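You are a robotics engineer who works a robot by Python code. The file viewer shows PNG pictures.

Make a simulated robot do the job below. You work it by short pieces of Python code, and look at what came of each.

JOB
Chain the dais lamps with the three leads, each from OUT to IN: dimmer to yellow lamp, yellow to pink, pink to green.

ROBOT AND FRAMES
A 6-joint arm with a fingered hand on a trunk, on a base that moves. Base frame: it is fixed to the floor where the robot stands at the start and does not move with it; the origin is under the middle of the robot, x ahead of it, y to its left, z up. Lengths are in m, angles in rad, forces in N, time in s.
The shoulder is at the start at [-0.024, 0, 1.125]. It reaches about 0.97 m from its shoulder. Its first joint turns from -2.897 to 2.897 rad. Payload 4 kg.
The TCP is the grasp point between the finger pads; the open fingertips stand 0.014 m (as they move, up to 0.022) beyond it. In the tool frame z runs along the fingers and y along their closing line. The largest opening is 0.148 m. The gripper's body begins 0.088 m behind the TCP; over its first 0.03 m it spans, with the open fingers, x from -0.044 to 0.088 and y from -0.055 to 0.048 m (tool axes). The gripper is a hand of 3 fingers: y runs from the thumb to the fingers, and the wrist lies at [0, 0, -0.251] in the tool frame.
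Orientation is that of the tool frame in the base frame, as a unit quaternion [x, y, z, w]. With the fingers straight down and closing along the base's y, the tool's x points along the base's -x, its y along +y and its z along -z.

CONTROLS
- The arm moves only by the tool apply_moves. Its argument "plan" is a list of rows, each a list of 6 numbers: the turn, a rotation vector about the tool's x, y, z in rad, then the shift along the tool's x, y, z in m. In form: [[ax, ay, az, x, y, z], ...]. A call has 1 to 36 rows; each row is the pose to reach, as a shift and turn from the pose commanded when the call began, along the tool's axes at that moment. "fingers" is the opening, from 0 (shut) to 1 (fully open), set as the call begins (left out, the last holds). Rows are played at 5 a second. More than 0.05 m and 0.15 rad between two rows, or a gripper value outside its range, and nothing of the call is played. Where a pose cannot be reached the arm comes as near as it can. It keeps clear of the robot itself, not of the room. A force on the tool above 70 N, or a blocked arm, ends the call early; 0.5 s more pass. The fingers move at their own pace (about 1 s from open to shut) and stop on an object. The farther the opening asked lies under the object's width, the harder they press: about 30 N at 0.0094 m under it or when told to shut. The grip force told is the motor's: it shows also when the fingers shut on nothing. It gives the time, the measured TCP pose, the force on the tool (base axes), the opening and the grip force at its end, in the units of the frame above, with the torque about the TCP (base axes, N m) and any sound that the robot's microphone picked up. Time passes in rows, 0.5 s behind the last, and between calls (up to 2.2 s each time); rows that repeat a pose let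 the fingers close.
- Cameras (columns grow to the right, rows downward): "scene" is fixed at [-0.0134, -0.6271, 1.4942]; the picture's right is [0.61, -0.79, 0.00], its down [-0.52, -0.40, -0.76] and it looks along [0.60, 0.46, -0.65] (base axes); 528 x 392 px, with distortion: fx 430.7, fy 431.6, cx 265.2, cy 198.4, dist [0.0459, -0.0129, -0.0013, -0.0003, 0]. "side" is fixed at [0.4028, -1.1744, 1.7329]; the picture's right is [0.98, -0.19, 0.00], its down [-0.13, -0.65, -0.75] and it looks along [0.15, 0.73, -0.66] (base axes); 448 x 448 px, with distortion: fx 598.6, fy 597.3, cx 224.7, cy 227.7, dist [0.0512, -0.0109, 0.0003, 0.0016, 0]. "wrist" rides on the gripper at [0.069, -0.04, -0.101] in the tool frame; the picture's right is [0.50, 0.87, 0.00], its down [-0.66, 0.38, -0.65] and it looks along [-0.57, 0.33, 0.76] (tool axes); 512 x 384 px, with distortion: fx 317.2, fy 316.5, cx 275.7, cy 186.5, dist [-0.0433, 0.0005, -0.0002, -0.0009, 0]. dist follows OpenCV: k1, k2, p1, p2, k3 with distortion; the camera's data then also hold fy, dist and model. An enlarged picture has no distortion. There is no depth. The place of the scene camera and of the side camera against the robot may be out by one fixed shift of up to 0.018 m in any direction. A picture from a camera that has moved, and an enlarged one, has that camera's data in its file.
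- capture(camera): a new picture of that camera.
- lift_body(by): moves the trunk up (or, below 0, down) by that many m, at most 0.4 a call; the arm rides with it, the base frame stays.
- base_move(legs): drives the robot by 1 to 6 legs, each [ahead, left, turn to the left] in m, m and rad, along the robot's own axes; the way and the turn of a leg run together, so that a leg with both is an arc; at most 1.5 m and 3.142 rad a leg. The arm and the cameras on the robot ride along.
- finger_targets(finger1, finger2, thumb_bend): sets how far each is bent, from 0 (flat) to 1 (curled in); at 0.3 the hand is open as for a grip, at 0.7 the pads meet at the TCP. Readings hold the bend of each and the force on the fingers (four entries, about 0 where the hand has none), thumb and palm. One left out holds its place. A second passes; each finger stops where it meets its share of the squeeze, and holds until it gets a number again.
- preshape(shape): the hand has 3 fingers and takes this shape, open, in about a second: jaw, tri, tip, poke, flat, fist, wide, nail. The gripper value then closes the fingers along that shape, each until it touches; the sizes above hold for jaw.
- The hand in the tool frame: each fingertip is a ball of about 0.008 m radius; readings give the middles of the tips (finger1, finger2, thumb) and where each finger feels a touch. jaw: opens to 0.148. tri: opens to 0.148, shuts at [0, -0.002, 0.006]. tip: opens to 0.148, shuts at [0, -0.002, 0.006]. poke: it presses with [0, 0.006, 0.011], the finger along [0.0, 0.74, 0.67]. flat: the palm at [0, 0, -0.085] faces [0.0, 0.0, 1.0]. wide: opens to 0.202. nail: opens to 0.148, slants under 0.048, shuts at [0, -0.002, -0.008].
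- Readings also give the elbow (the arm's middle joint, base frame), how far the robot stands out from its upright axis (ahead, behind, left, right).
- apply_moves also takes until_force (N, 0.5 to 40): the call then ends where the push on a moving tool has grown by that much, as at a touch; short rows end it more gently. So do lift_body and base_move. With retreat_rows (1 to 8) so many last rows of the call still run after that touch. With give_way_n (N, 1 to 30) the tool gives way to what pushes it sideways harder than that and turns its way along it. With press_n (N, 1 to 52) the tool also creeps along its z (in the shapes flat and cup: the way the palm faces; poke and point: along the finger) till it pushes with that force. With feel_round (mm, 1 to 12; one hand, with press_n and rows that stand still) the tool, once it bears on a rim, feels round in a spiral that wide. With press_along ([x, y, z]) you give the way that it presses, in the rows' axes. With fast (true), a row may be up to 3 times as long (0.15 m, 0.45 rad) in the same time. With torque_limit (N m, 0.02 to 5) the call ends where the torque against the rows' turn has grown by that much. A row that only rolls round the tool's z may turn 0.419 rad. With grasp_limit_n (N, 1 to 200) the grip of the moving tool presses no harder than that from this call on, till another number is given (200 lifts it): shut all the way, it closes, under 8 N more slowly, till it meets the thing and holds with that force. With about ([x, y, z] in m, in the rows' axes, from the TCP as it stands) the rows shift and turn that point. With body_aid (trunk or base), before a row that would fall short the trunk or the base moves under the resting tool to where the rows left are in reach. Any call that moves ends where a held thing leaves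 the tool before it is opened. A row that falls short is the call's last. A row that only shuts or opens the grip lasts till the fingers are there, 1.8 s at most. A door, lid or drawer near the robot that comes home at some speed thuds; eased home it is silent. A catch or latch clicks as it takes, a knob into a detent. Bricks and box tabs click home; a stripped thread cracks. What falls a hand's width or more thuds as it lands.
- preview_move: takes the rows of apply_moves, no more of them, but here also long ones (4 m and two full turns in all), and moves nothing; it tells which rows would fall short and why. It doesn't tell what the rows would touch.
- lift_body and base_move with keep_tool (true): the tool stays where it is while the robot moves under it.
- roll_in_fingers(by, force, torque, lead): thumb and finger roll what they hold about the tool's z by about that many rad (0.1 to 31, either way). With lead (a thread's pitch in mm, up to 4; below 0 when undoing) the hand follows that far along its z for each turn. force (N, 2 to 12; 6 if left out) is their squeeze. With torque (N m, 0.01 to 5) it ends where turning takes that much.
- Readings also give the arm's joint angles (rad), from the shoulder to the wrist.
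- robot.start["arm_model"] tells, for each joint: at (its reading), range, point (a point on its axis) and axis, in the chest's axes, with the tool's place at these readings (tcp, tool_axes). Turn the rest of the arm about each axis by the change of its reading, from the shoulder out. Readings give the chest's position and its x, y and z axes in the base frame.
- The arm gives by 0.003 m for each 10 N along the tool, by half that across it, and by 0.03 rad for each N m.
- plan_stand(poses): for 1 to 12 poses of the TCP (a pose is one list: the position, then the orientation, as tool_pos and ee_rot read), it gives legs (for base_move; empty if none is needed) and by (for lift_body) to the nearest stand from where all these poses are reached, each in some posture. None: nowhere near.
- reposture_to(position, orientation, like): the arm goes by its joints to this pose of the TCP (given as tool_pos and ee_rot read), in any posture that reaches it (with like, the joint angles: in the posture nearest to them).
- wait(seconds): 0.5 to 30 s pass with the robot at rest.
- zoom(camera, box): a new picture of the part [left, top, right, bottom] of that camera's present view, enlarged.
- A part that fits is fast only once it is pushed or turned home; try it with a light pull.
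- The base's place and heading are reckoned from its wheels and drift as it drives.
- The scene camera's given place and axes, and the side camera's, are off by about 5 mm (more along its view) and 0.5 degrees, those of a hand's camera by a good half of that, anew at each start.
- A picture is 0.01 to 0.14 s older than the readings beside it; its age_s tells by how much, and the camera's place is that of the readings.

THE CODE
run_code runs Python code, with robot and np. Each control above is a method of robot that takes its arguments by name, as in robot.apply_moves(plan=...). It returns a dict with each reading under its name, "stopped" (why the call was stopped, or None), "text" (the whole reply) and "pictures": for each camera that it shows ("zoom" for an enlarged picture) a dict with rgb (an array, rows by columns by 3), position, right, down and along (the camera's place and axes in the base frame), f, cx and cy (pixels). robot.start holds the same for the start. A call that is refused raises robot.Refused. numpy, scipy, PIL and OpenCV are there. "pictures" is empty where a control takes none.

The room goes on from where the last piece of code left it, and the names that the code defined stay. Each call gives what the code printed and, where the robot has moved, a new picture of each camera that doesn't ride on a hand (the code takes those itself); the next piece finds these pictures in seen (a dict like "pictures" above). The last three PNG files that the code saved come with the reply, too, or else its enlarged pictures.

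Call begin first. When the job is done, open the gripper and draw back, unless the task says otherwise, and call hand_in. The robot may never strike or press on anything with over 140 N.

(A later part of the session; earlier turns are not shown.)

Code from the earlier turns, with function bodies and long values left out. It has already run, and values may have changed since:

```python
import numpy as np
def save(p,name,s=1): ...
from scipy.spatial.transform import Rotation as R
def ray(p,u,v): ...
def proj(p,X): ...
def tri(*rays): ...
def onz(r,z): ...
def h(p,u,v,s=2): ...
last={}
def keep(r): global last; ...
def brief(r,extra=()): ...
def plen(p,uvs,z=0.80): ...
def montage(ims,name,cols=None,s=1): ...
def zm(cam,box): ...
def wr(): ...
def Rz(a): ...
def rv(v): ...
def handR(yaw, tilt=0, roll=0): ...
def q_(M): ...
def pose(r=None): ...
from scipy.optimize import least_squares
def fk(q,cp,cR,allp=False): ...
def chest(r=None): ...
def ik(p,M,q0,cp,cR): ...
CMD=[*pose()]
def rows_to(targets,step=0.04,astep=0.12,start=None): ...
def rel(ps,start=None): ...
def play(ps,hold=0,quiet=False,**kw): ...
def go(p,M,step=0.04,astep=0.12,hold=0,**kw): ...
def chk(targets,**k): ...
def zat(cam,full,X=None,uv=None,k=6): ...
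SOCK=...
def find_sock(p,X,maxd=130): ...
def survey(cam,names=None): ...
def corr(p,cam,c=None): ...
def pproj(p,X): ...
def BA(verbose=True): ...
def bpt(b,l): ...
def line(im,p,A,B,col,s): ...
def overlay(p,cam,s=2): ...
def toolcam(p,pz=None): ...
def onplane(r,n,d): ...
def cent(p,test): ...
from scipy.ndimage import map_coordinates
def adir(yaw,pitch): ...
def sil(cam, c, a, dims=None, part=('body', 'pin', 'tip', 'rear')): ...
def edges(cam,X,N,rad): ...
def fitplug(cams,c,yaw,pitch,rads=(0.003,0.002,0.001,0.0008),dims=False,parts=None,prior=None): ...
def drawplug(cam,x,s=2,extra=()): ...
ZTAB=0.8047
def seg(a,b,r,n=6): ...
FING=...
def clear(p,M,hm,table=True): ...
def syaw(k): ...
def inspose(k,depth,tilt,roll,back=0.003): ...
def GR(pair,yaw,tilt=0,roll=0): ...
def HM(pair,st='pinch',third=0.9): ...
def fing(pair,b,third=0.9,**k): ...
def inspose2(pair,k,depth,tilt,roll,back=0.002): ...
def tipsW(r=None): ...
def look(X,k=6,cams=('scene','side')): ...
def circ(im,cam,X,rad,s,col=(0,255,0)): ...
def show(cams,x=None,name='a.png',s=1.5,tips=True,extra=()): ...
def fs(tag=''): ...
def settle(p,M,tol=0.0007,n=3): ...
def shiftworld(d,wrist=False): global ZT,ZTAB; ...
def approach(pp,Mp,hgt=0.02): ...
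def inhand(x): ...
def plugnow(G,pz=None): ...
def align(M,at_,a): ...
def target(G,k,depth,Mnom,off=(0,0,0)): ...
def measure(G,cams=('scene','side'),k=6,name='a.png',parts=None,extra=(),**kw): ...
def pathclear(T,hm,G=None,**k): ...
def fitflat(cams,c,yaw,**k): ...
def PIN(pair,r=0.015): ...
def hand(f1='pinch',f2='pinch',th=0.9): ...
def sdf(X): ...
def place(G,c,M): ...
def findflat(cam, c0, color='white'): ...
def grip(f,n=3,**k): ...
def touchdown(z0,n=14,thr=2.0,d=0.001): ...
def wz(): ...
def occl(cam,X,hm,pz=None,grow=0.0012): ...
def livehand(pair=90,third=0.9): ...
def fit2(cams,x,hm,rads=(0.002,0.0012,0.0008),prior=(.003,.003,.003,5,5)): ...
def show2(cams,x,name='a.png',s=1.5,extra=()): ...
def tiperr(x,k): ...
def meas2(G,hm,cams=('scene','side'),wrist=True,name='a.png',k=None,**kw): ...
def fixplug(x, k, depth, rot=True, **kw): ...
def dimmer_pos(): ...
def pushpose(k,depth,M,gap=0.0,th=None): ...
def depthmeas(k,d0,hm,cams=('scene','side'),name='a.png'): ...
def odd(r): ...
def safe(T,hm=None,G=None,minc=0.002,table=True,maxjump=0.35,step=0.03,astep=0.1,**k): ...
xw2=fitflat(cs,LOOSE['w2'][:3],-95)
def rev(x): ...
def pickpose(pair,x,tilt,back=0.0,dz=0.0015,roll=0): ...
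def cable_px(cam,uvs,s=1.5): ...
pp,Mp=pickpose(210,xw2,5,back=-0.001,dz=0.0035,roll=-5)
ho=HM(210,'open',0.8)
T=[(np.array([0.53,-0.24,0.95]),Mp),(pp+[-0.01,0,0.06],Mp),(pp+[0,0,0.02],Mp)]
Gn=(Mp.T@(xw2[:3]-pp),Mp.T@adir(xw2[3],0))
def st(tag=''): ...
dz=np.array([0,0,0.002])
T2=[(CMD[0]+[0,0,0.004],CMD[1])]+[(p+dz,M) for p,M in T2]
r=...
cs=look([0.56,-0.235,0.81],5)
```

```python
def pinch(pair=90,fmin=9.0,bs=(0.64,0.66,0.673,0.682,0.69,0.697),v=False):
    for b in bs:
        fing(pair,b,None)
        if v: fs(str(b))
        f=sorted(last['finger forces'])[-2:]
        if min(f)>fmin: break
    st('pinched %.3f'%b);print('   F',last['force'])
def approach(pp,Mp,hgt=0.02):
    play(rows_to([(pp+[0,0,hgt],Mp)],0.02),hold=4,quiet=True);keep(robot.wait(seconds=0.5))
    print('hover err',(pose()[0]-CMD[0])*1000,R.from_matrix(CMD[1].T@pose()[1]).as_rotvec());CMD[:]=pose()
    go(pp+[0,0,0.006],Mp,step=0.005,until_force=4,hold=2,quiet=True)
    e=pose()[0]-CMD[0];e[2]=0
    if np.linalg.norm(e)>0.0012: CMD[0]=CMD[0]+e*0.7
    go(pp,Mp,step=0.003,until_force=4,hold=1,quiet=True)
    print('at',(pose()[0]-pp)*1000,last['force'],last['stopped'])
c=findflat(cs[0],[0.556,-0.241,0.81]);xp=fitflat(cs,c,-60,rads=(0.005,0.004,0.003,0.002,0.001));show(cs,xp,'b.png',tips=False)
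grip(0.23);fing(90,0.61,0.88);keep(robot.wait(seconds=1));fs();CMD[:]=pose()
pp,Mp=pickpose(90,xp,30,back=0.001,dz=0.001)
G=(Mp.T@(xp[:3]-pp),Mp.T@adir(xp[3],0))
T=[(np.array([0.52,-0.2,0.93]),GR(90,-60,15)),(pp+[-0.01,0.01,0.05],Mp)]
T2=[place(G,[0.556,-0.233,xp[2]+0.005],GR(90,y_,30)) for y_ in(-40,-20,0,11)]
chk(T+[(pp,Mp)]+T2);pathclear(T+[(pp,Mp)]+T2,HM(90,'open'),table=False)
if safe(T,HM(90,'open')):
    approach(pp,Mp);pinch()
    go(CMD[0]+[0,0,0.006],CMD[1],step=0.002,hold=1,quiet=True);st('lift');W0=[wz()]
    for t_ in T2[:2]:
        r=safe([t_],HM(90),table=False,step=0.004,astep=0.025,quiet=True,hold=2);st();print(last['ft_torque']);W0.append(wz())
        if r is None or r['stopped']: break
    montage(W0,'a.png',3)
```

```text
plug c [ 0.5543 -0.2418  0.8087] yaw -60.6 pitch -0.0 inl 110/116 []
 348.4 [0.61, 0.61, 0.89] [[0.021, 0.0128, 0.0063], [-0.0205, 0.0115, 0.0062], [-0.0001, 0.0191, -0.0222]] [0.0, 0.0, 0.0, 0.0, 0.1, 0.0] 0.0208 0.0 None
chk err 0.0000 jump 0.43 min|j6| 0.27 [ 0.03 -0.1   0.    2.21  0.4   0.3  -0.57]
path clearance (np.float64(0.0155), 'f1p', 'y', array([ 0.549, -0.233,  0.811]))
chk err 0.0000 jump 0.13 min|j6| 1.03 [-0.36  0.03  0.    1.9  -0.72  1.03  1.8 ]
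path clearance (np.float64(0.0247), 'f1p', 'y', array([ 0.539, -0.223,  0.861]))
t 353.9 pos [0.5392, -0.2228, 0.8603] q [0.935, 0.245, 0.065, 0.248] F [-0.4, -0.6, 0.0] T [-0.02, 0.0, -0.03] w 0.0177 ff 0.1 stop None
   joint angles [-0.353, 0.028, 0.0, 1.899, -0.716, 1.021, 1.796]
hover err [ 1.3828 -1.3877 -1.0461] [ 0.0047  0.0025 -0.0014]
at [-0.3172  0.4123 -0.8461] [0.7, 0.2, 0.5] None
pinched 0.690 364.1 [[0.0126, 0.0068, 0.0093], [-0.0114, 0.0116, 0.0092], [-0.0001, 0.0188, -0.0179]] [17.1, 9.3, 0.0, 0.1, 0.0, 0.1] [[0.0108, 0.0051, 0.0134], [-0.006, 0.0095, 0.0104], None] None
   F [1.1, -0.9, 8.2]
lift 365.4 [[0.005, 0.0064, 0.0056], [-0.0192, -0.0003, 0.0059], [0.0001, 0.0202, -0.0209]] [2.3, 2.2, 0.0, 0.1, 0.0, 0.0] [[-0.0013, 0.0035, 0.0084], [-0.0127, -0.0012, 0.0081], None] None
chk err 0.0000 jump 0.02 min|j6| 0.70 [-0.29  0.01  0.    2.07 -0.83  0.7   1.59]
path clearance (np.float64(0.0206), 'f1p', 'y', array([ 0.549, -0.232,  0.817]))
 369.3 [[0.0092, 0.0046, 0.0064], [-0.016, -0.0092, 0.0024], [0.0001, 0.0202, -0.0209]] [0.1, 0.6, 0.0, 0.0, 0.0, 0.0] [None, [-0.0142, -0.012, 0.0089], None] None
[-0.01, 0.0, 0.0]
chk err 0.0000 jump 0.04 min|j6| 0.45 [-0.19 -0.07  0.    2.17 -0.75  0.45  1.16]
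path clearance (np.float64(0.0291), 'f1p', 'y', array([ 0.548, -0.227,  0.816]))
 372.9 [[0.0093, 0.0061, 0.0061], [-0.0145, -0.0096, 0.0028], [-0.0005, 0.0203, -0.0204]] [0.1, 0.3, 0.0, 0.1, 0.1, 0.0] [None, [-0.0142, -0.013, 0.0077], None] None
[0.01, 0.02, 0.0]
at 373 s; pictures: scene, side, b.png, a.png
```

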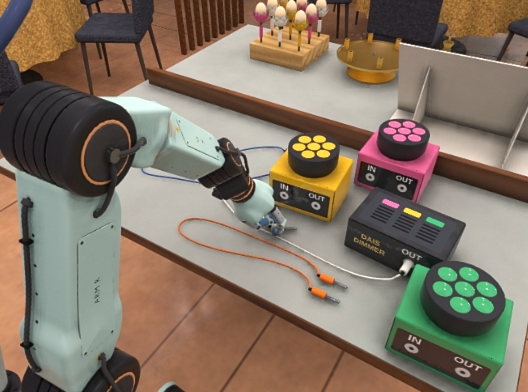

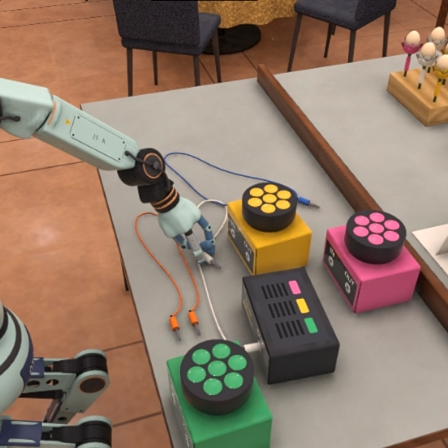

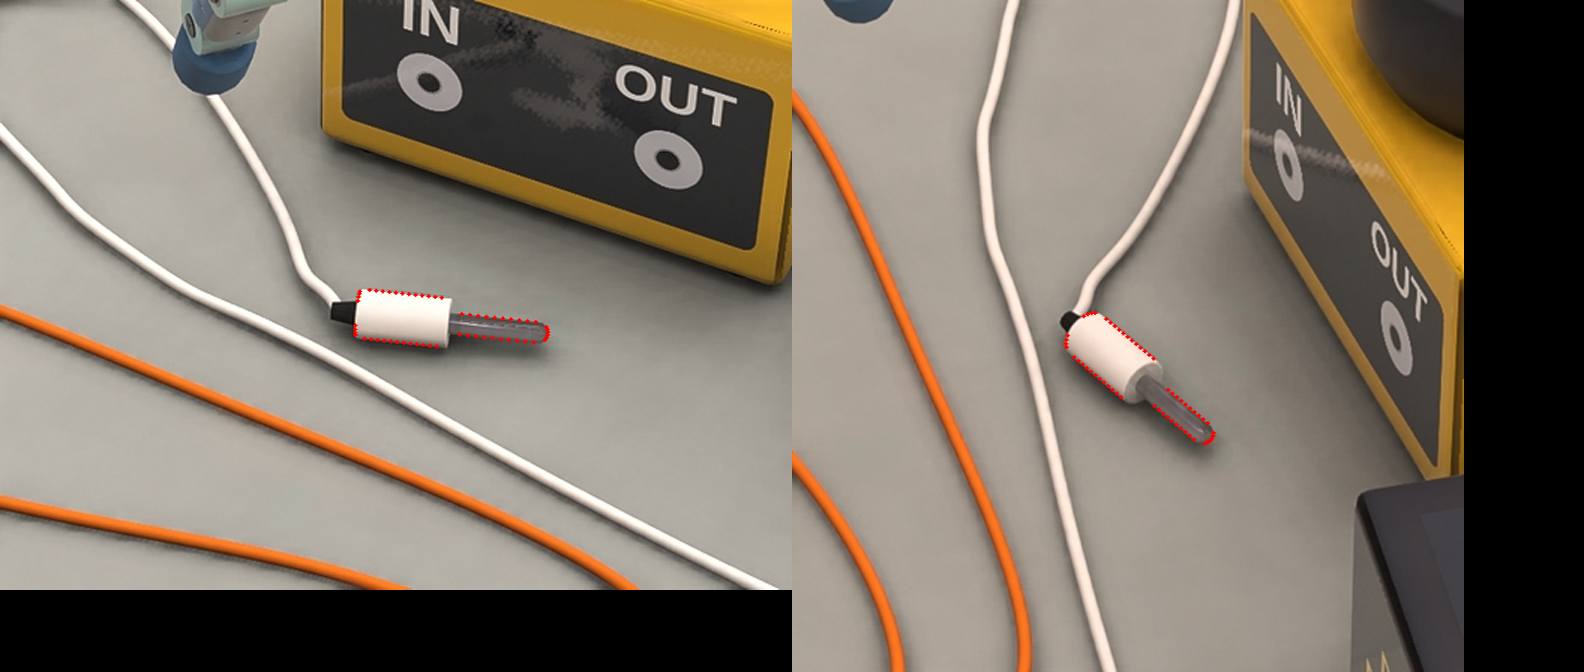

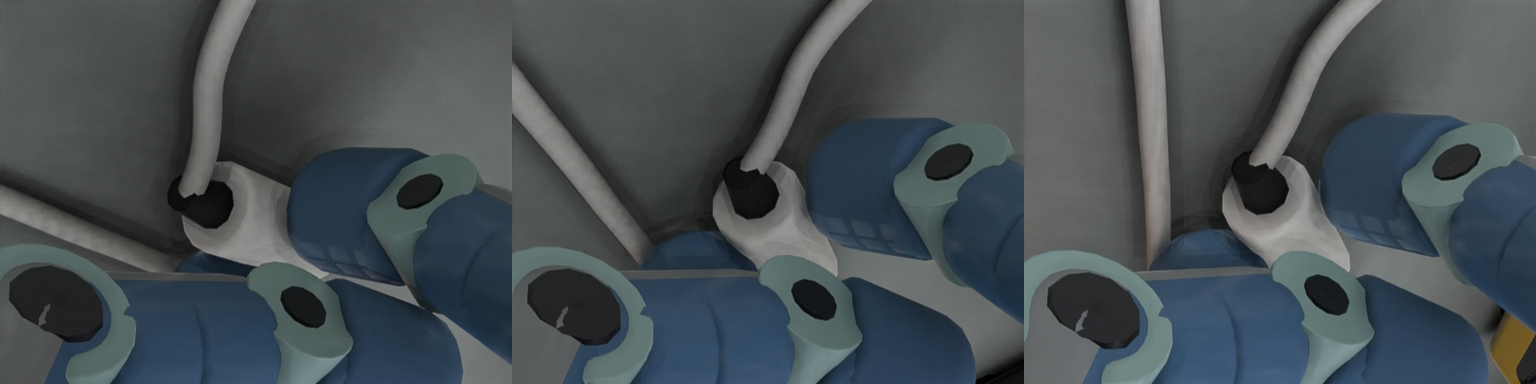

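```python
go(CMD[0]+[0,0,0.004],CMD[1],step=0.002,quiet=True)
fing(90,0.61,None);st();CMD[:]=pose()
safe([(CMD[0]+[-0.005,0,0.03],CMD[1]),(np.array([0.50,-0.15,0.95]),GR(90,0,0,0))],HM(90,'open'),table=False,step=0.015,astep=0.06);st()
cs=look([0.56,-0.235,0.81],5)
c=findflat(cs[0],[0.556,-0.241,0.81]);xp=fitflat(cs,c,-60,rads=(0.005,0.004,0.003,0.002,0.001));show(cs,xp,'a.png',tips=False)
```

```text
375.0 [[0.0214, 0.0123, 0.0061], [-0.0214, 0.012, 0.0056], [0.0, 0.0194, -0.0176]] [0.0, 0.0, 0.1, 0.1, 0.1, 0.1] None None
chk err 0.0000 jump 0.14 min|j6| 0.49 [-0.27 -0.05  0.    1.62 -0.07  1.34  0.28]
path clearance (np.float64(0.0389), 'f1m', 'y', array([ 0.544, -0.229,  0.826]))
t 378.2 pos [0.4996, -0.1509, 0.9483] q [0.707, 0.707, 0.001, -0.002] F [0.0, -0.9, -0.7] T [-0.02, 0.0, -0.01] w 0.0179 ff 0.0 stop None
   joint angles [-0.267, -0.045, 0.0, 1.621, -0.059, 1.333, 0.276]
 378.2 [[0.0214, 0.0123, 0.0061], [-0.0214, 0.012, 0.0056], [0.0, 0.0194, -0.0176]] [0.1, 0.0, 0.1, 0.0, 0.0, 0.0] None None
plug c [ 0.5589 -0.2393  0.8087] yaw -63.0 pitch 0.0 inl 107/116 []
at 378 s; pictures: scene, side, a.png
```

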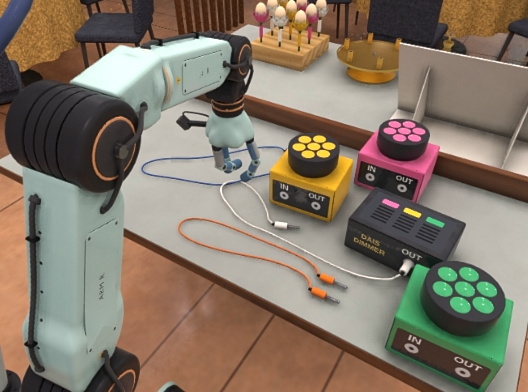

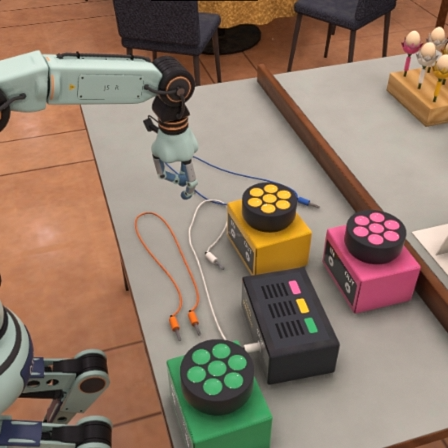

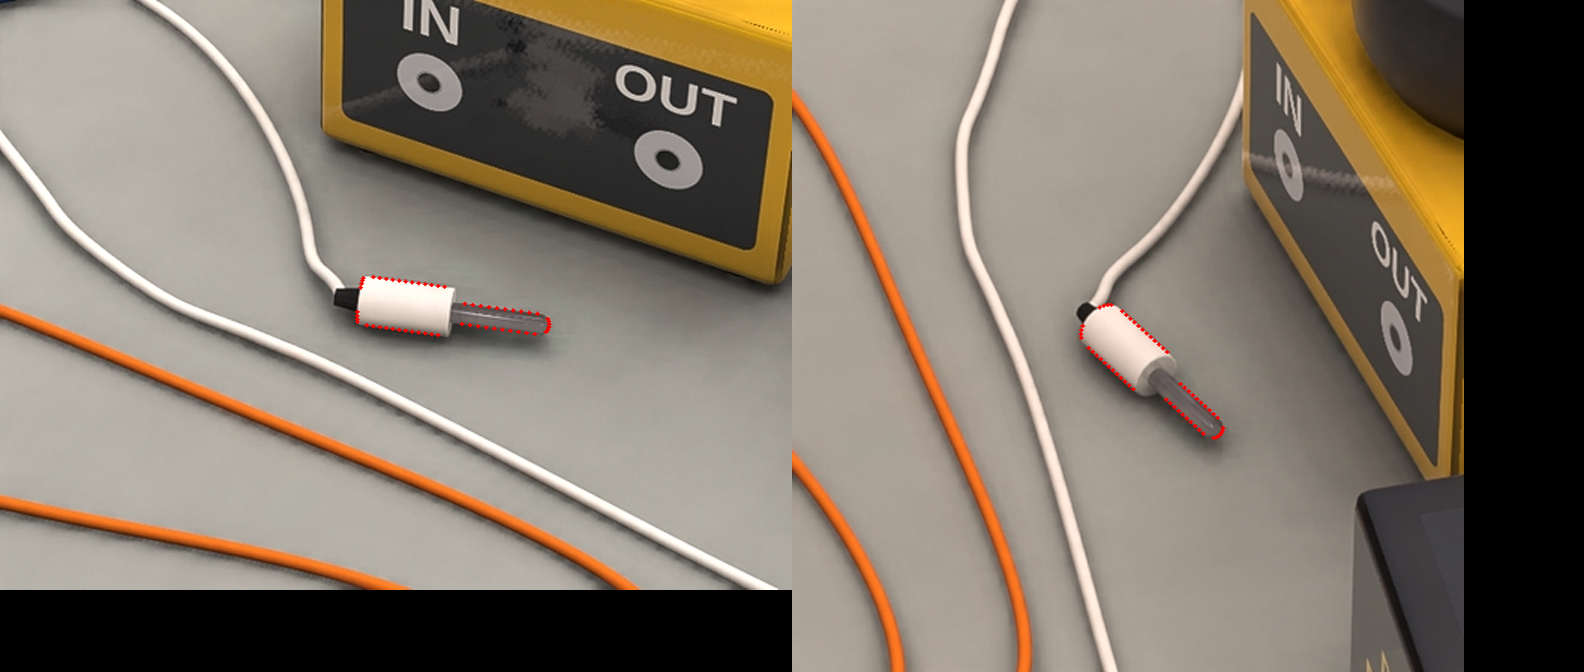

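```python
def pinch(pair=90,fmin=8.5,bs=(0.645,0.66,0.672,0.68,0.687,0.693,0.70)):
    for b in bs:
        fing(pair,b,None);f=sorted(last['finger forces'])[-2:];Fz=last['force'][2]
        print('  b',b,last['fingertips'][:2],last['finger forces'][:2],'Fz',Fz)
        if Fz>3.5:
            go(CMD[0]+[0,0,0.0015],CMD[1],quiet=True);f=sorted(last['finger forces'])[-2:]
        if min(f)>fmin: break
    st('pinched %.3f'%b)
fing(90,0.62,None);CMD[:]=pose()
pp,Mp=pickpose(90,xp,30,back=0.0005,dz=0.002)
G=(Mp.T@(xp[:3]-pp),Mp.T@adir(xp[3],0))
T=[(np.array([0.52,-0.2,0.93]),GR(90,-60,15)),(pp+[-0.01,0.01,0.05],Mp)]
T2=[place(G,[0.556,-0.233,xp[2]+0.008],GR(90,y_,30,r_)) for y_,r_ in((-40,0),(-15,5),(11,12))]
chk(T+[(pp,Mp)]+T2,step=0.005,astep=0.04);pathclear(T+[(pp,Mp)]+T2,HM(90,'open'),table=False)
if safe(T,HM(90,'open')):
    approach(pp,Mp);print(tipsW());W0=[wz()];pinch()
    go(CMD[0]+[0,0,0.007],CMD[1],step=0.002,hold=1,quiet=True);st('lift');W0.append(wz())
    montage(W0,'a.png',2)
```

```text
chk err 0.0000 jump 0.08 min|j6| 0.29 [-0.11 -0.11  0.    2.23 -0.61  0.29  0.4 ]
path clearance (np.float64(0.0093), 'f1p', 'y', array([ 0.554, -0.23 ,  0.812]))
chk err 0.0000 jump 0.14 min|j6| 1.06 [-0.36  0.05  0.    1.86 -0.71  1.06  1.83]
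path clearance (np.float64(0.0191), 'f1p', 'y', array([ 0.544, -0.22 ,  0.862]))
t 382.4 pos [0.544, -0.2187, 0.8634] q [0.939, 0.227, 0.059, 0.25] F [0.0, 0.3, -1.0] T [-0.02, -0.05, 0.0] w 0.0174 ff 0.0 stop None
   joint angles [-0.365, 0.052, 0.0, 1.857, -0.707, 1.063, 1.824]
hover err [-1.3907  1.0605 -0.9462] [ 0.004  -0.0004 -0.0057]
at [ 0.8093 -0.8395  3.3538] [0.5, -0.6, -0.1] None
[[ 0.5782 -0.2334  0.8165]
 [ 0.5434 -0.2522  0.8162]
 [ 0.5589 -0.2384  0.8408]]
  b 0.645 [[0.0178, 0.0105, 0.0057], [-0.0175, 0.01, 0.0066]] [0.1, 0.0] Fz -0.8
  b 0.66 [[0.0144, 0.0086, 0.0059], [-0.0138, 0.0083, 0.0061]] [0.4, 0.7] Fz 1.4
  b 0.672 [[0.0116, 0.0055, 0.0057], [-0.0118, 0.0062, 0.0056]] [5.4, 5.9] Fz 2.7
  b 0.68 [[0.0111, 0.0057, 0.0079], [-0.0134, 0.0062, 0.0069]] [9.3, 7.9] Fz 4.1
  b 0.687 [[0.0126, 0.0069, 0.0075], [-0.0108, 0.0072, 0.0064]] [7.0, 5.6] Fz 1.6
  b 0.693 [[0.0097, 0.0063, 0.0067], [-0.0114, 0.0037, 0.0072]] [12.2, 11.1] Fz 5.9
pinched 0.693 393.7 [[0.0103, 0.0053, 0.0072], [-0.0119, 0.0033, 0.0079], [0.0005, 0.0193, -0.0173]] [10.6, 9.5, 0.0, 0.0, 0.0, 0.1] [[0.0053, 0.0028, 0.0093], [-0.0077, 0.0018, 0.0096], None] None
STOP/short: stopped in row 5: the held thing left the tool; the commanded pose is now the measured one miss [0.002  0.001  0.0026]
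time: 395.2
lift 395.2 [[0.0085, 0.0054, 0.0052], [-0.0081, 0.0054, 0.0065], [-0.0005, 0.0205, -0.0217]] [0.0, 0.1, 0.1, 0.1, 0.0, 0.0] None stopped in row 5: the held thing left the tool; the commanded pose is now the measured one
at 395 s; pictures: scene, side, a.png
```

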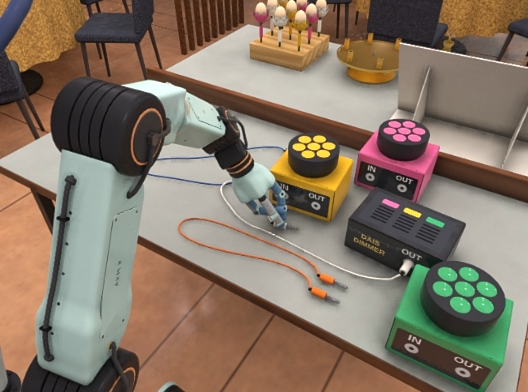

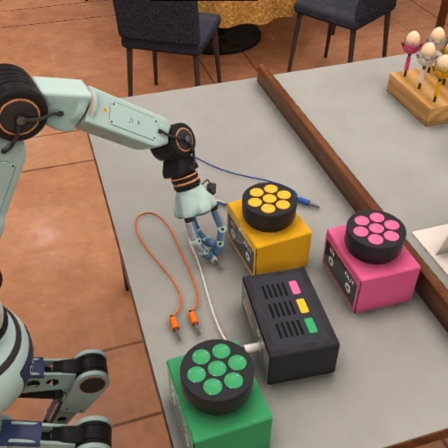

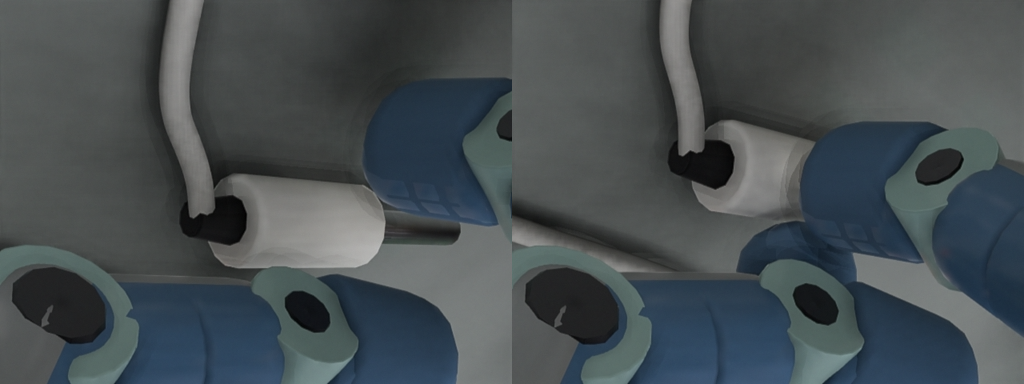

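```python
fing(90,0.62,None);CMD[:]=pose()
safe([(CMD[0]+[-0.005,0,0.03],CMD[1]),(CMD[0]+[-0.02,0.05,0.09],CMD[1])],HM(90,'open'),table=False,step=0.015,quiet=True)
cs=look([0.56,-0.235,0.81],6)
c=findflat(cs[0],[0.556,-0.241,0.81]);xp=fitflat(cs,c,-63,rads=(0.005,0.004,0.003,0.002,0.001));show(cs,xp,'b.png',tips=False)
def servo(p,M,n=3,tol=0.0008,**k):
    # integral correction of the command, without re-syncing
    for i in range(n):
        e=p-pose()[0]
        if np.linalg.norm(e)<tol: break
        go(CMD[0]+e*0.8,CMD[1],hold=2,quiet=True,**k)
    print('servo err',(pose()[0]-p)*1000)
def down(n=10,thr=1.2,d=0.001):
    for i in range(n):
        r=go(CMD[0]+[0,0,-d],CMD[1],hold=2,quiet=True)
        if r['mean force'][2]>thr+0.6 or sum(r['finger forces'])>thr*1.5: break
    print('down',i,tipsW()[:2,2],r['mean force'],r['finger forces'][:2],r.get('touch'))
def approach(pp,Mp,hgt=0.02):
    play(rows_to([(pp+[0,0,hgt],Mp)],0.02),hold=5,quiet=True);CMD[:]=pose()
    go(pp+[0,0,0.004],Mp,step=0.005,until_force=4,hold=3,quiet=True);servo(pp+[0,0,0.004],Mp)
pp,Mp=pickpose(90,xp,30,back=0.0005,dz=0.001)
G=(Mp.T@(xp[:3]-pp),Mp.T@adir(xp[3],0))
print(clear(pp,Mp,HM(90,'open'),False))
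approach(pp,Mp);fing(90,0.648,None);st();W0=[wz()];down();W0.append(wz());montage(W0,'a.png',2)
```

```text
chk err 0.0000 jump 0.04 min|j6| 1.00 [-0.48  0.03  0.    1.74 -0.68  1.25  1.83]
path clearance (np.float64(0.0076), 'f1p', 'y', array([ 0.556, -0.229,  0.829]))
plug c [ 0.5593 -0.2367  0.8087] yaw -69.1 pitch 0.0 inl 114/116 []
(np.float64(0.0062), 'f1p', 'y')
servo err [-0.1032  0.3644  0.5538]
 403.3 [[0.0162, 0.0091, 0.0063], [-0.0172, 0.0092, 0.0058], [0.0, 0.0187, -0.0178]] [0.1, 0.0, 0.0, 0.0, 0.1, 0.1] None None
down 5 [0.8101 0.8096] [-0.4, 0.95, 2.83] [2.0, 1.8] [[0.0169, 0.0051, 0.0151], [-0.0186, 0.006, 0.0163], None]
at 408 s; pictures: scene, side, b.png, a.png
```

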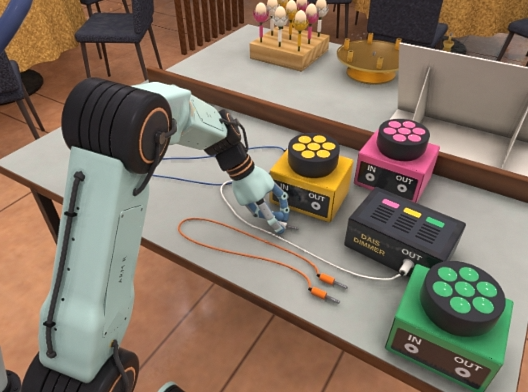

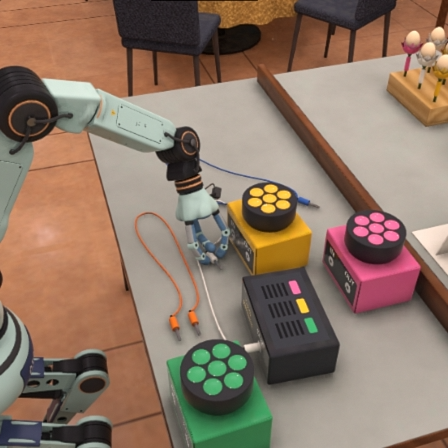

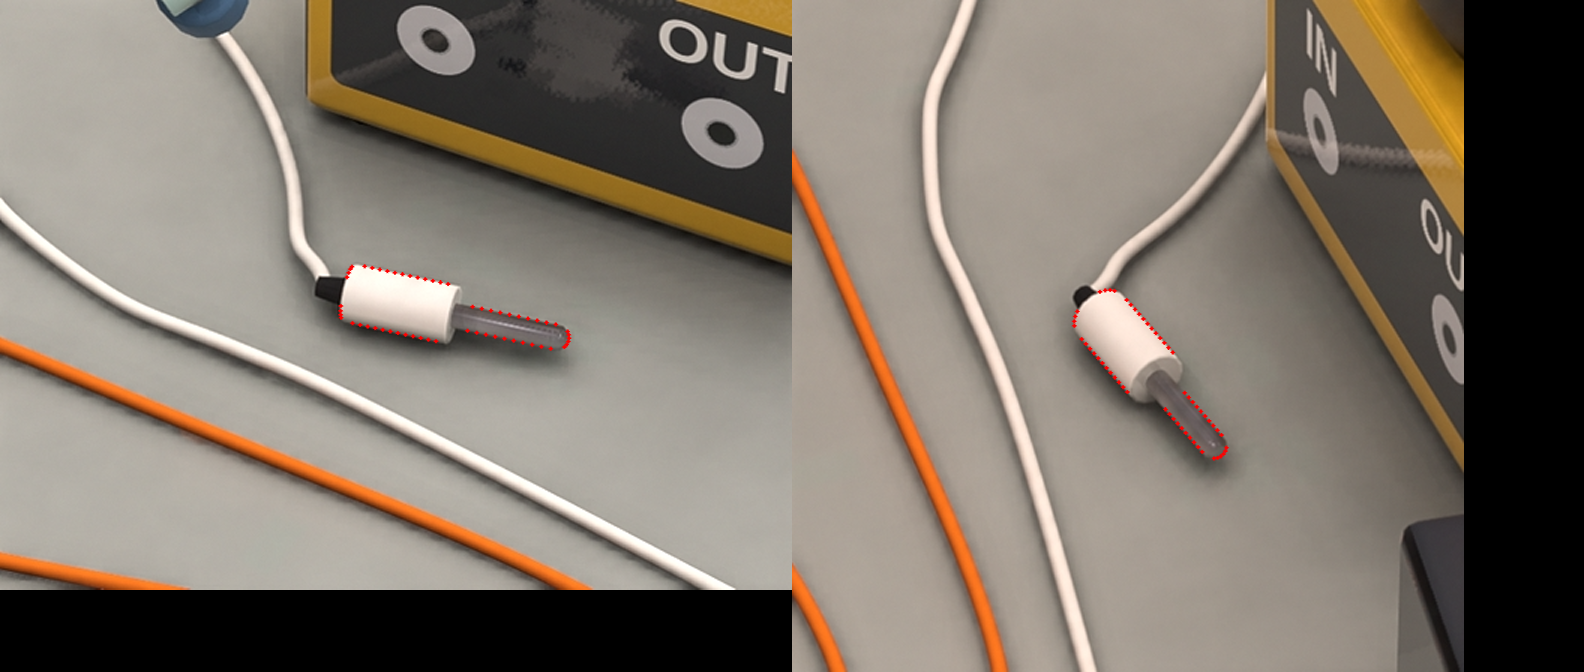

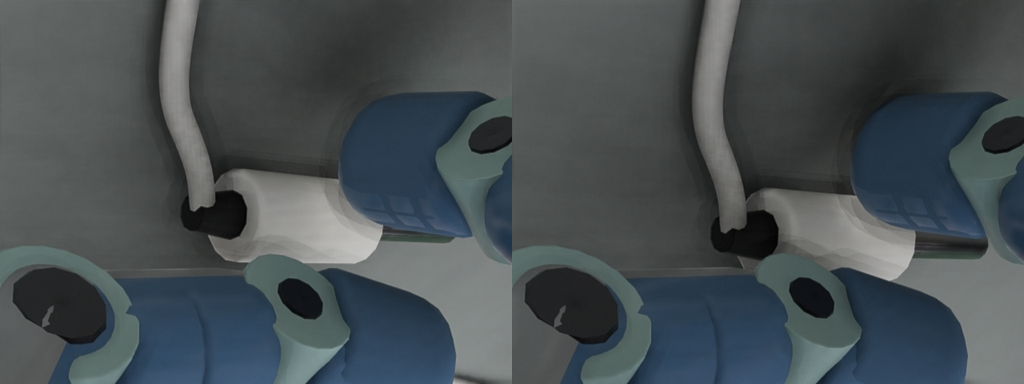

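```python
def pinch(pair=90,fmin=8.5,bs=(0.662,0.672,0.68,0.687,0.693,0.70)):
    for b in bs:
        fing(pair,b,None);f=sorted(last['finger forces'])[-2:];Fz=last['force'][2]
        print('  b',b,last['fingertips'][:2],last['finger forces'][:2],'F',last['force'],last.get('touch'))
        if Fz>6.5:
            go(CMD[0]+[0,0,0.001],CMD[1],quiet=True);f=sorted(last['finger forces'])[-2:];print('    eased',last['force'],f)
        if min(f)>fmin: break
    st('pinched %.3f'%b)
pinch(fmin=9.5);W0=[wz()]
go(CMD[0]+[0,0,0.009],CMD[1],step=0.002,hold=1,quiet=True);st('lift');W0.append(wz())
montage(W0,'a.png',2)
```

```text
b 0.662 [[0.0126, 0.0111, 0.0046], [-0.0156, 0.0122, 0.0045]] [0.2, 0.2] F [0.0, -0.6, -0.3] None
  b 0.672 [[0.0118, 0.0138, 0.0079], [-0.0132, 0.0152, 0.0055]] [6.1, 5.9] F [0.4, 0.4, 0.2] [[0.0062, 0.013, 0.0076], [-0.0078, 0.0134, 0.0083], None]
  b 0.68 [[0.011, 0.0042, 0.0068], [-0.0148, 0.0079, 0.01]] [10.0, 9.5] F [1.0, -2.5, 12.0] [[0.0079, 0.0028, 0.0123], [-0.0119, 0.0062, 0.0129], None]
    eased [0.9, -2.7, 12.0] [9.4, 10.0]
  b 0.687 [[0.0111, 0.0068, 0.009], [-0.0149, 0.0073, 0.0055]] [15.0, 3.7] F [0.8, -0.8, 11.4] [[0.0113, 0.004, 0.0148], [-0.0084, 0.0068, 0.0078], None]
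    eased [1.0, -2.0, 4.0] [2.7, 6.6]
  b 0.693 [[0.0104, 0.0131, 0.0089], [-0.0136, 0.0119, 0.0112]] [10.3, 10.2] F [0.4, -0.3, 5.5] [[0.0053, 0.0122, 0.0117], [-0.0088, 0.0118, 0.0114], None]
pinched 0.693 415.5 [[0.0104, 0.0131, 0.0089], [-0.0136, 0.0119, 0.0112], [0.0, 0.0192, -0.0192]] [10.3, 10.2, 0.0, 0.0, 0.1, 0.0] [[0.0053, 0.0122, 0.0117], [-0.0088, 0.0118, 0.0114], None] None
lift 416.9 [[0.0084, 0.0086, 0.0095], [-0.0145, 0.0115, 0.0119], [0.0, 0.0192, -0.0192]] [8.5, 8.8, 0.0, 0.1, 0.0, 0.1] [[0.004, 0.0088, 0.0109], [-0.0097, 0.01, 0.0116], None] None
at 417 s; pictures: scene, side, a.png
```

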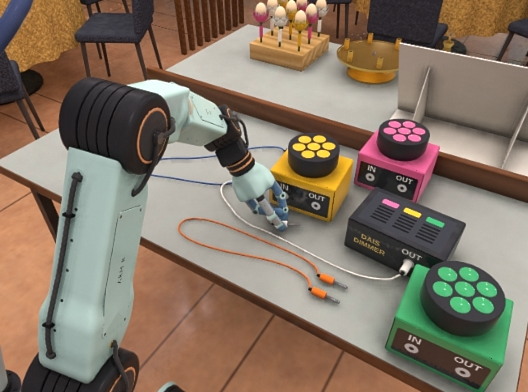

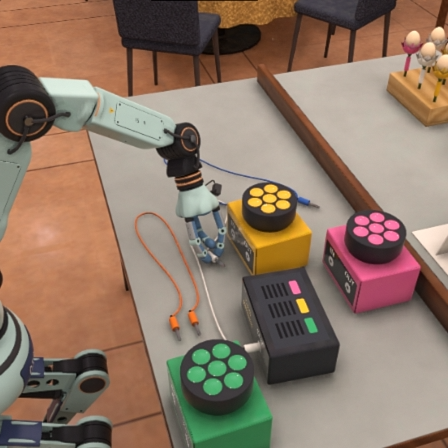

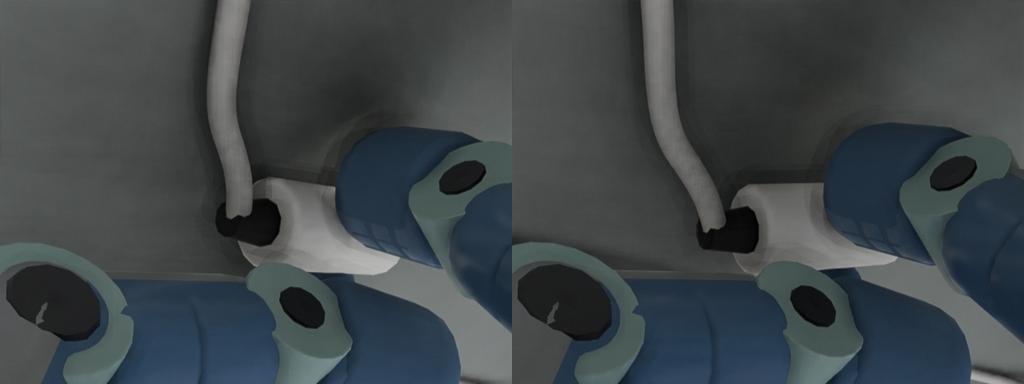

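```python
hm=HM(90)
G=(np.array([-0.003,0.009,0.0105]),G[1])
x,cs=meas2(G,hm,rads=(0.004,0.003,0.002,0.001),prior=(.005,.005,.005,10,10),name='b.png');G=inhand(x);print(G)
def aim(G,yaw,tilt,roll,pitch=0): return align(GR(90,yaw,tilt,roll),G[1],adir(yaw,pitch))
T2=[place(G,[0.554,-0.230,ZTAB+0.017],aim(G,y_,30,r_)) for y_,r_ in((-45,0),(-15,5),(11,12))]
W0=[]
for t_ in T2:
    r=safe([t_],hm,table=False,step=0.004,astep=0.035,quiet=True,hold=1);st();W0.append(wz())
    if r is None or r['stopped']: break
montage(W0,'a.png',3)
```

```text
plug [  0.5584  -0.2421   0.8142 -72.8012   5.5092] inl 34/70 [25, 30, 15]
(array([-0.002 ,  0.0103,  0.0125]), array([-0.0639,  0.9087,  0.4126]))
chk err 0.0000 jump 0.04 min|j6| 0.75 [-0.27  0.    0.    2.01 -0.63  0.75  1.41]
path clearance (np.float64(0.0115), 'f1p', 'y', array([ 0.555, -0.227,  0.82 ]))
 420.2 [[0.0084, 0.0086, 0.0095], [-0.0145, 0.0115, 0.0119], [0.0, 0.0192, -0.0192]] [8.3, 8.7, 0.1, 0.0, 0.0, 0.0] [[0.0042, 0.0091, 0.0111], [-0.0099, 0.0102, 0.0117], None] None
chk err 0.0000 jump 0.05 min|j6| 0.56 [-0.19 -0.07  0.    2.1  -0.52  0.56  0.75]
path clearance (np.float64(0.0273), 'f1p', 'y', array([ 0.544, -0.219,  0.825]))
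 423.8 [[0.0084, 0.0086, 0.0095], [-0.0145, 0.0115, 0.0119], [0.0, 0.0192, -0.0192]] [8.5, 8.6, 0.1, 0.0, 0.0, 0.0] [[0.0032, 0.0092, 0.0114], [-0.0091, 0.0098, 0.0125], None] None
chk err 0.0000 jump 0.05 min|j6| 0.43 [-0.12 -0.11  0.    2.16 -0.38  0.43  0.12]
path clearance (np.float64(0.0469), 'f1p', 'y', array([ 0.54 , -0.225,  0.825]))
 427.0 [[0.0084, 0.0086, 0.0095], [-0.0145, 0.0115, 0.0119], [0.0, 0.0192, -0.0192]] [8.4, 8.5, 0.0, 0.0, 0.0, 0.0] [[0.0039, 0.0092, 0.0111], [-0.0098, 0.0093, 0.0126], None] None
at 427 s; pictures: scene, side, b.png, a.png
```

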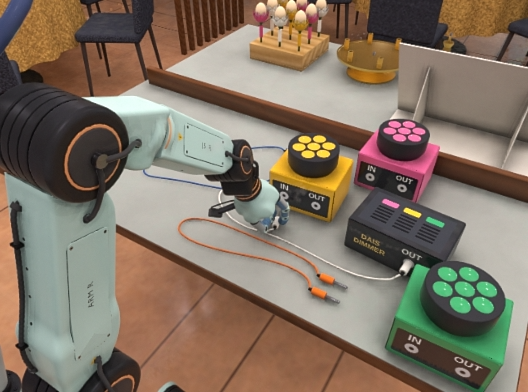

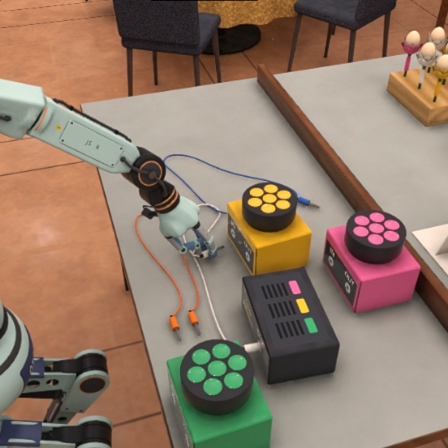

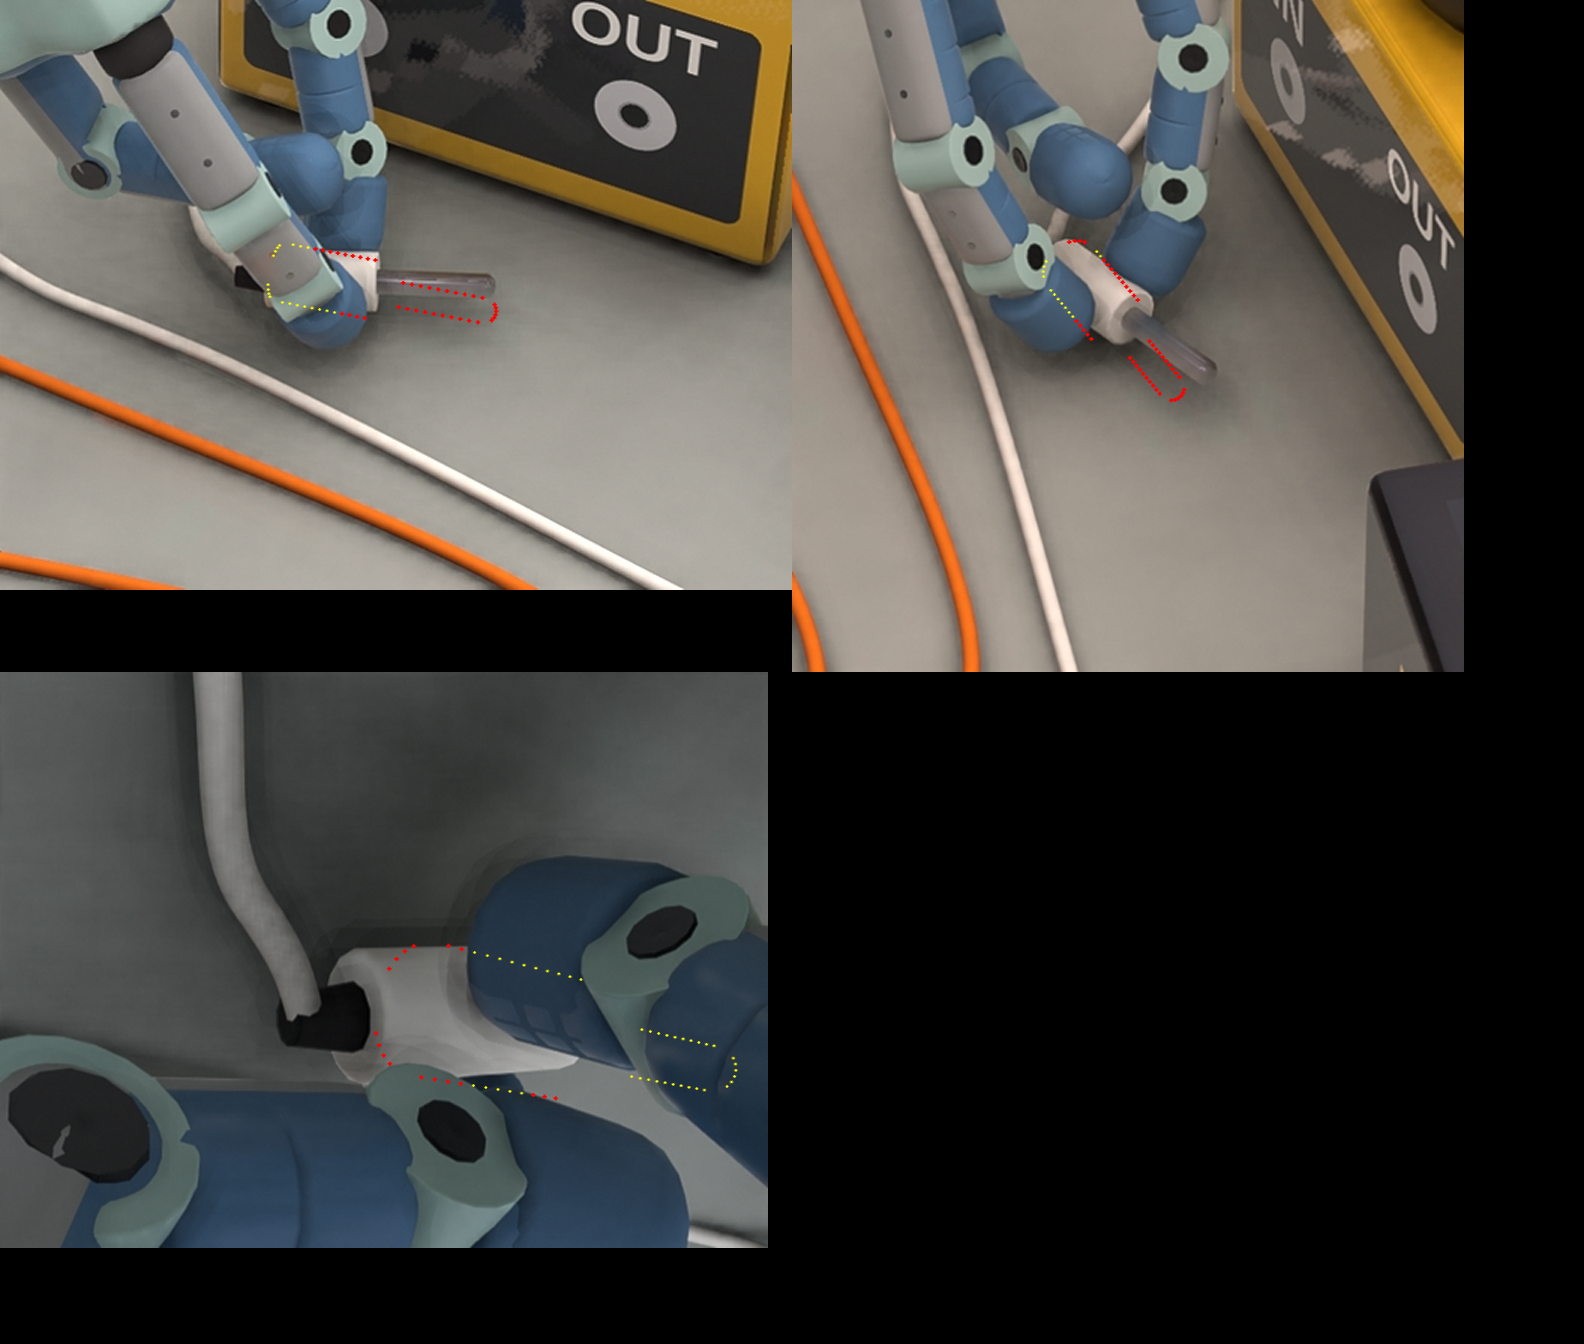

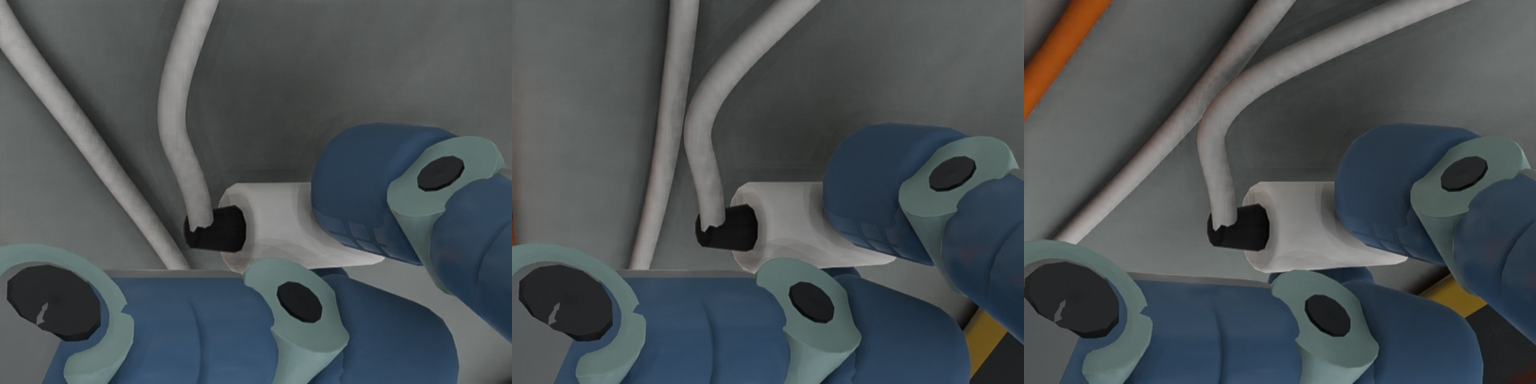

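```python
def score(cams,x,vis):
    tot=0
    for cm,vi in zip(cams,vis):
        X,N=sil(cm,x[:3],adir(*x[3:5]))
        if 'lab' not in cm: edges(cm,X,N,0.001)
        uv=proj(cm,X);nn=proj(cm,X+N*1e-3)-uv;nn/=np.linalg.norm(nn,axis=1)[:,None]
        V=[np.stack([map_coordinates(cm['lab'][...,k],[(uv+s_*nn)[:,1],(uv+s_*nn)[:,0]],order=1,mode='nearest') for k in range(3)],-1) for s_ in(-1.8,1.8)]
        tot+=(np.minimum(np.linalg.norm(V[0]-V[1],axis=1),35)*vi).sum()
    return tot
def fitq(cams,x,vis,rads,prior,x00):
    for rad in rads:
        E=[edges(cm,*sil(cm,x[:3],adir(*x[3:5])),rad) for cm in cams]
        def f(x):
            out=[(((proj(cm,sil(cm,x[:3],adir(*x[3:5]))[0])-t)*nn).sum(1)/sc*1000)[ok&vi] for cm,vi,(t,nn,ok,sc) in zip(cams,vis,E)]
            return np.concatenate(out+[0.3*(x-x00)/np.array(prior)])
        x=least_squares(f,x,loss='cauchy',f_scale=max(0.2,rad*200),x_scale=[1e-3]*3+[1,1],max_nfev=12).x
    return x
def meas3(G,hm,k=None,name='a.png',cams=('scene','side'),wide=True):
    x0=plugnow(G);cs=look(x0[:3]+adir(*x0[3:5])*0.02,6,cams)+[corr(wz(),'wrist')]
    vis=[occl(cm,sil(cm,x0[:3],adir(*x0[3:5]))[0],hm) for cm in cs];best=None
    for dy in((-14,-7,0,7,14) if wide else (0,)):
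        for dp in((-10,0,10) if wide else (0,)):
            for dl in((-0.003,0.002) if wide else (0,)):
                xi=np.r_[x0[:3]+dl*adir(*x0[3:5]),x0[3]+dy,x0[4]+dp];xi=fitq(cs,xi,vis,(0.003,0.0015),(.005,.005,.005,10,10),xi);s_=score(cs,xi,vis)
                if best is None or s_>best[0]: best=(s_,xi)
    x=fit2(cs,best[1],hm,rads=(0.0015,0.001,0.0008));show2(cs,x,name,extra=[SOCK[k]] if k else [])
    if k: tiperr(x,k)
    return x,cs
safe([(CMD[0]+[0,0.005,0.018],CMD[1])],hm,step=0.004,quiet=True,hold=2);st()
x,cs=meas3(G,hm,'yIN');G=inhand(x);print(G)
```

```text
chk err 0.0000 jump 0.02 min|j6| 0.45 [-0.14 -0.13  0.    2.13 -0.36  0.49  0.11]
path clearance (np.float64(0.0133), 'f1d', 'table', array([ 0.539, -0.229,  0.829]))
 428.6 [[0.0084, 0.0086, 0.0095], [-0.0145, 0.0115, 0.0119], [0.0, 0.0192, -0.0192]] [8.4, 8.6, 0.1, 0.0, 0.1, 0.1] [[0.0034, 0.0096, 0.0112], [-0.0097, 0.0104, 0.0119], None] None
plug [  0.5564  -0.2228   0.8337  30.9145 -10.1887] inl 56/72 [26, 37, 9]
tip depth/left/up mm [-18.5027   9.9663 -18.1399] dyaw 19.8 pitch -10.2
(array([-0.0004,  0.0112,  0.0165]), array([0.306 , 0.8162, 0.4901]))
at 429 s; pictures: scene, side, a.png
```

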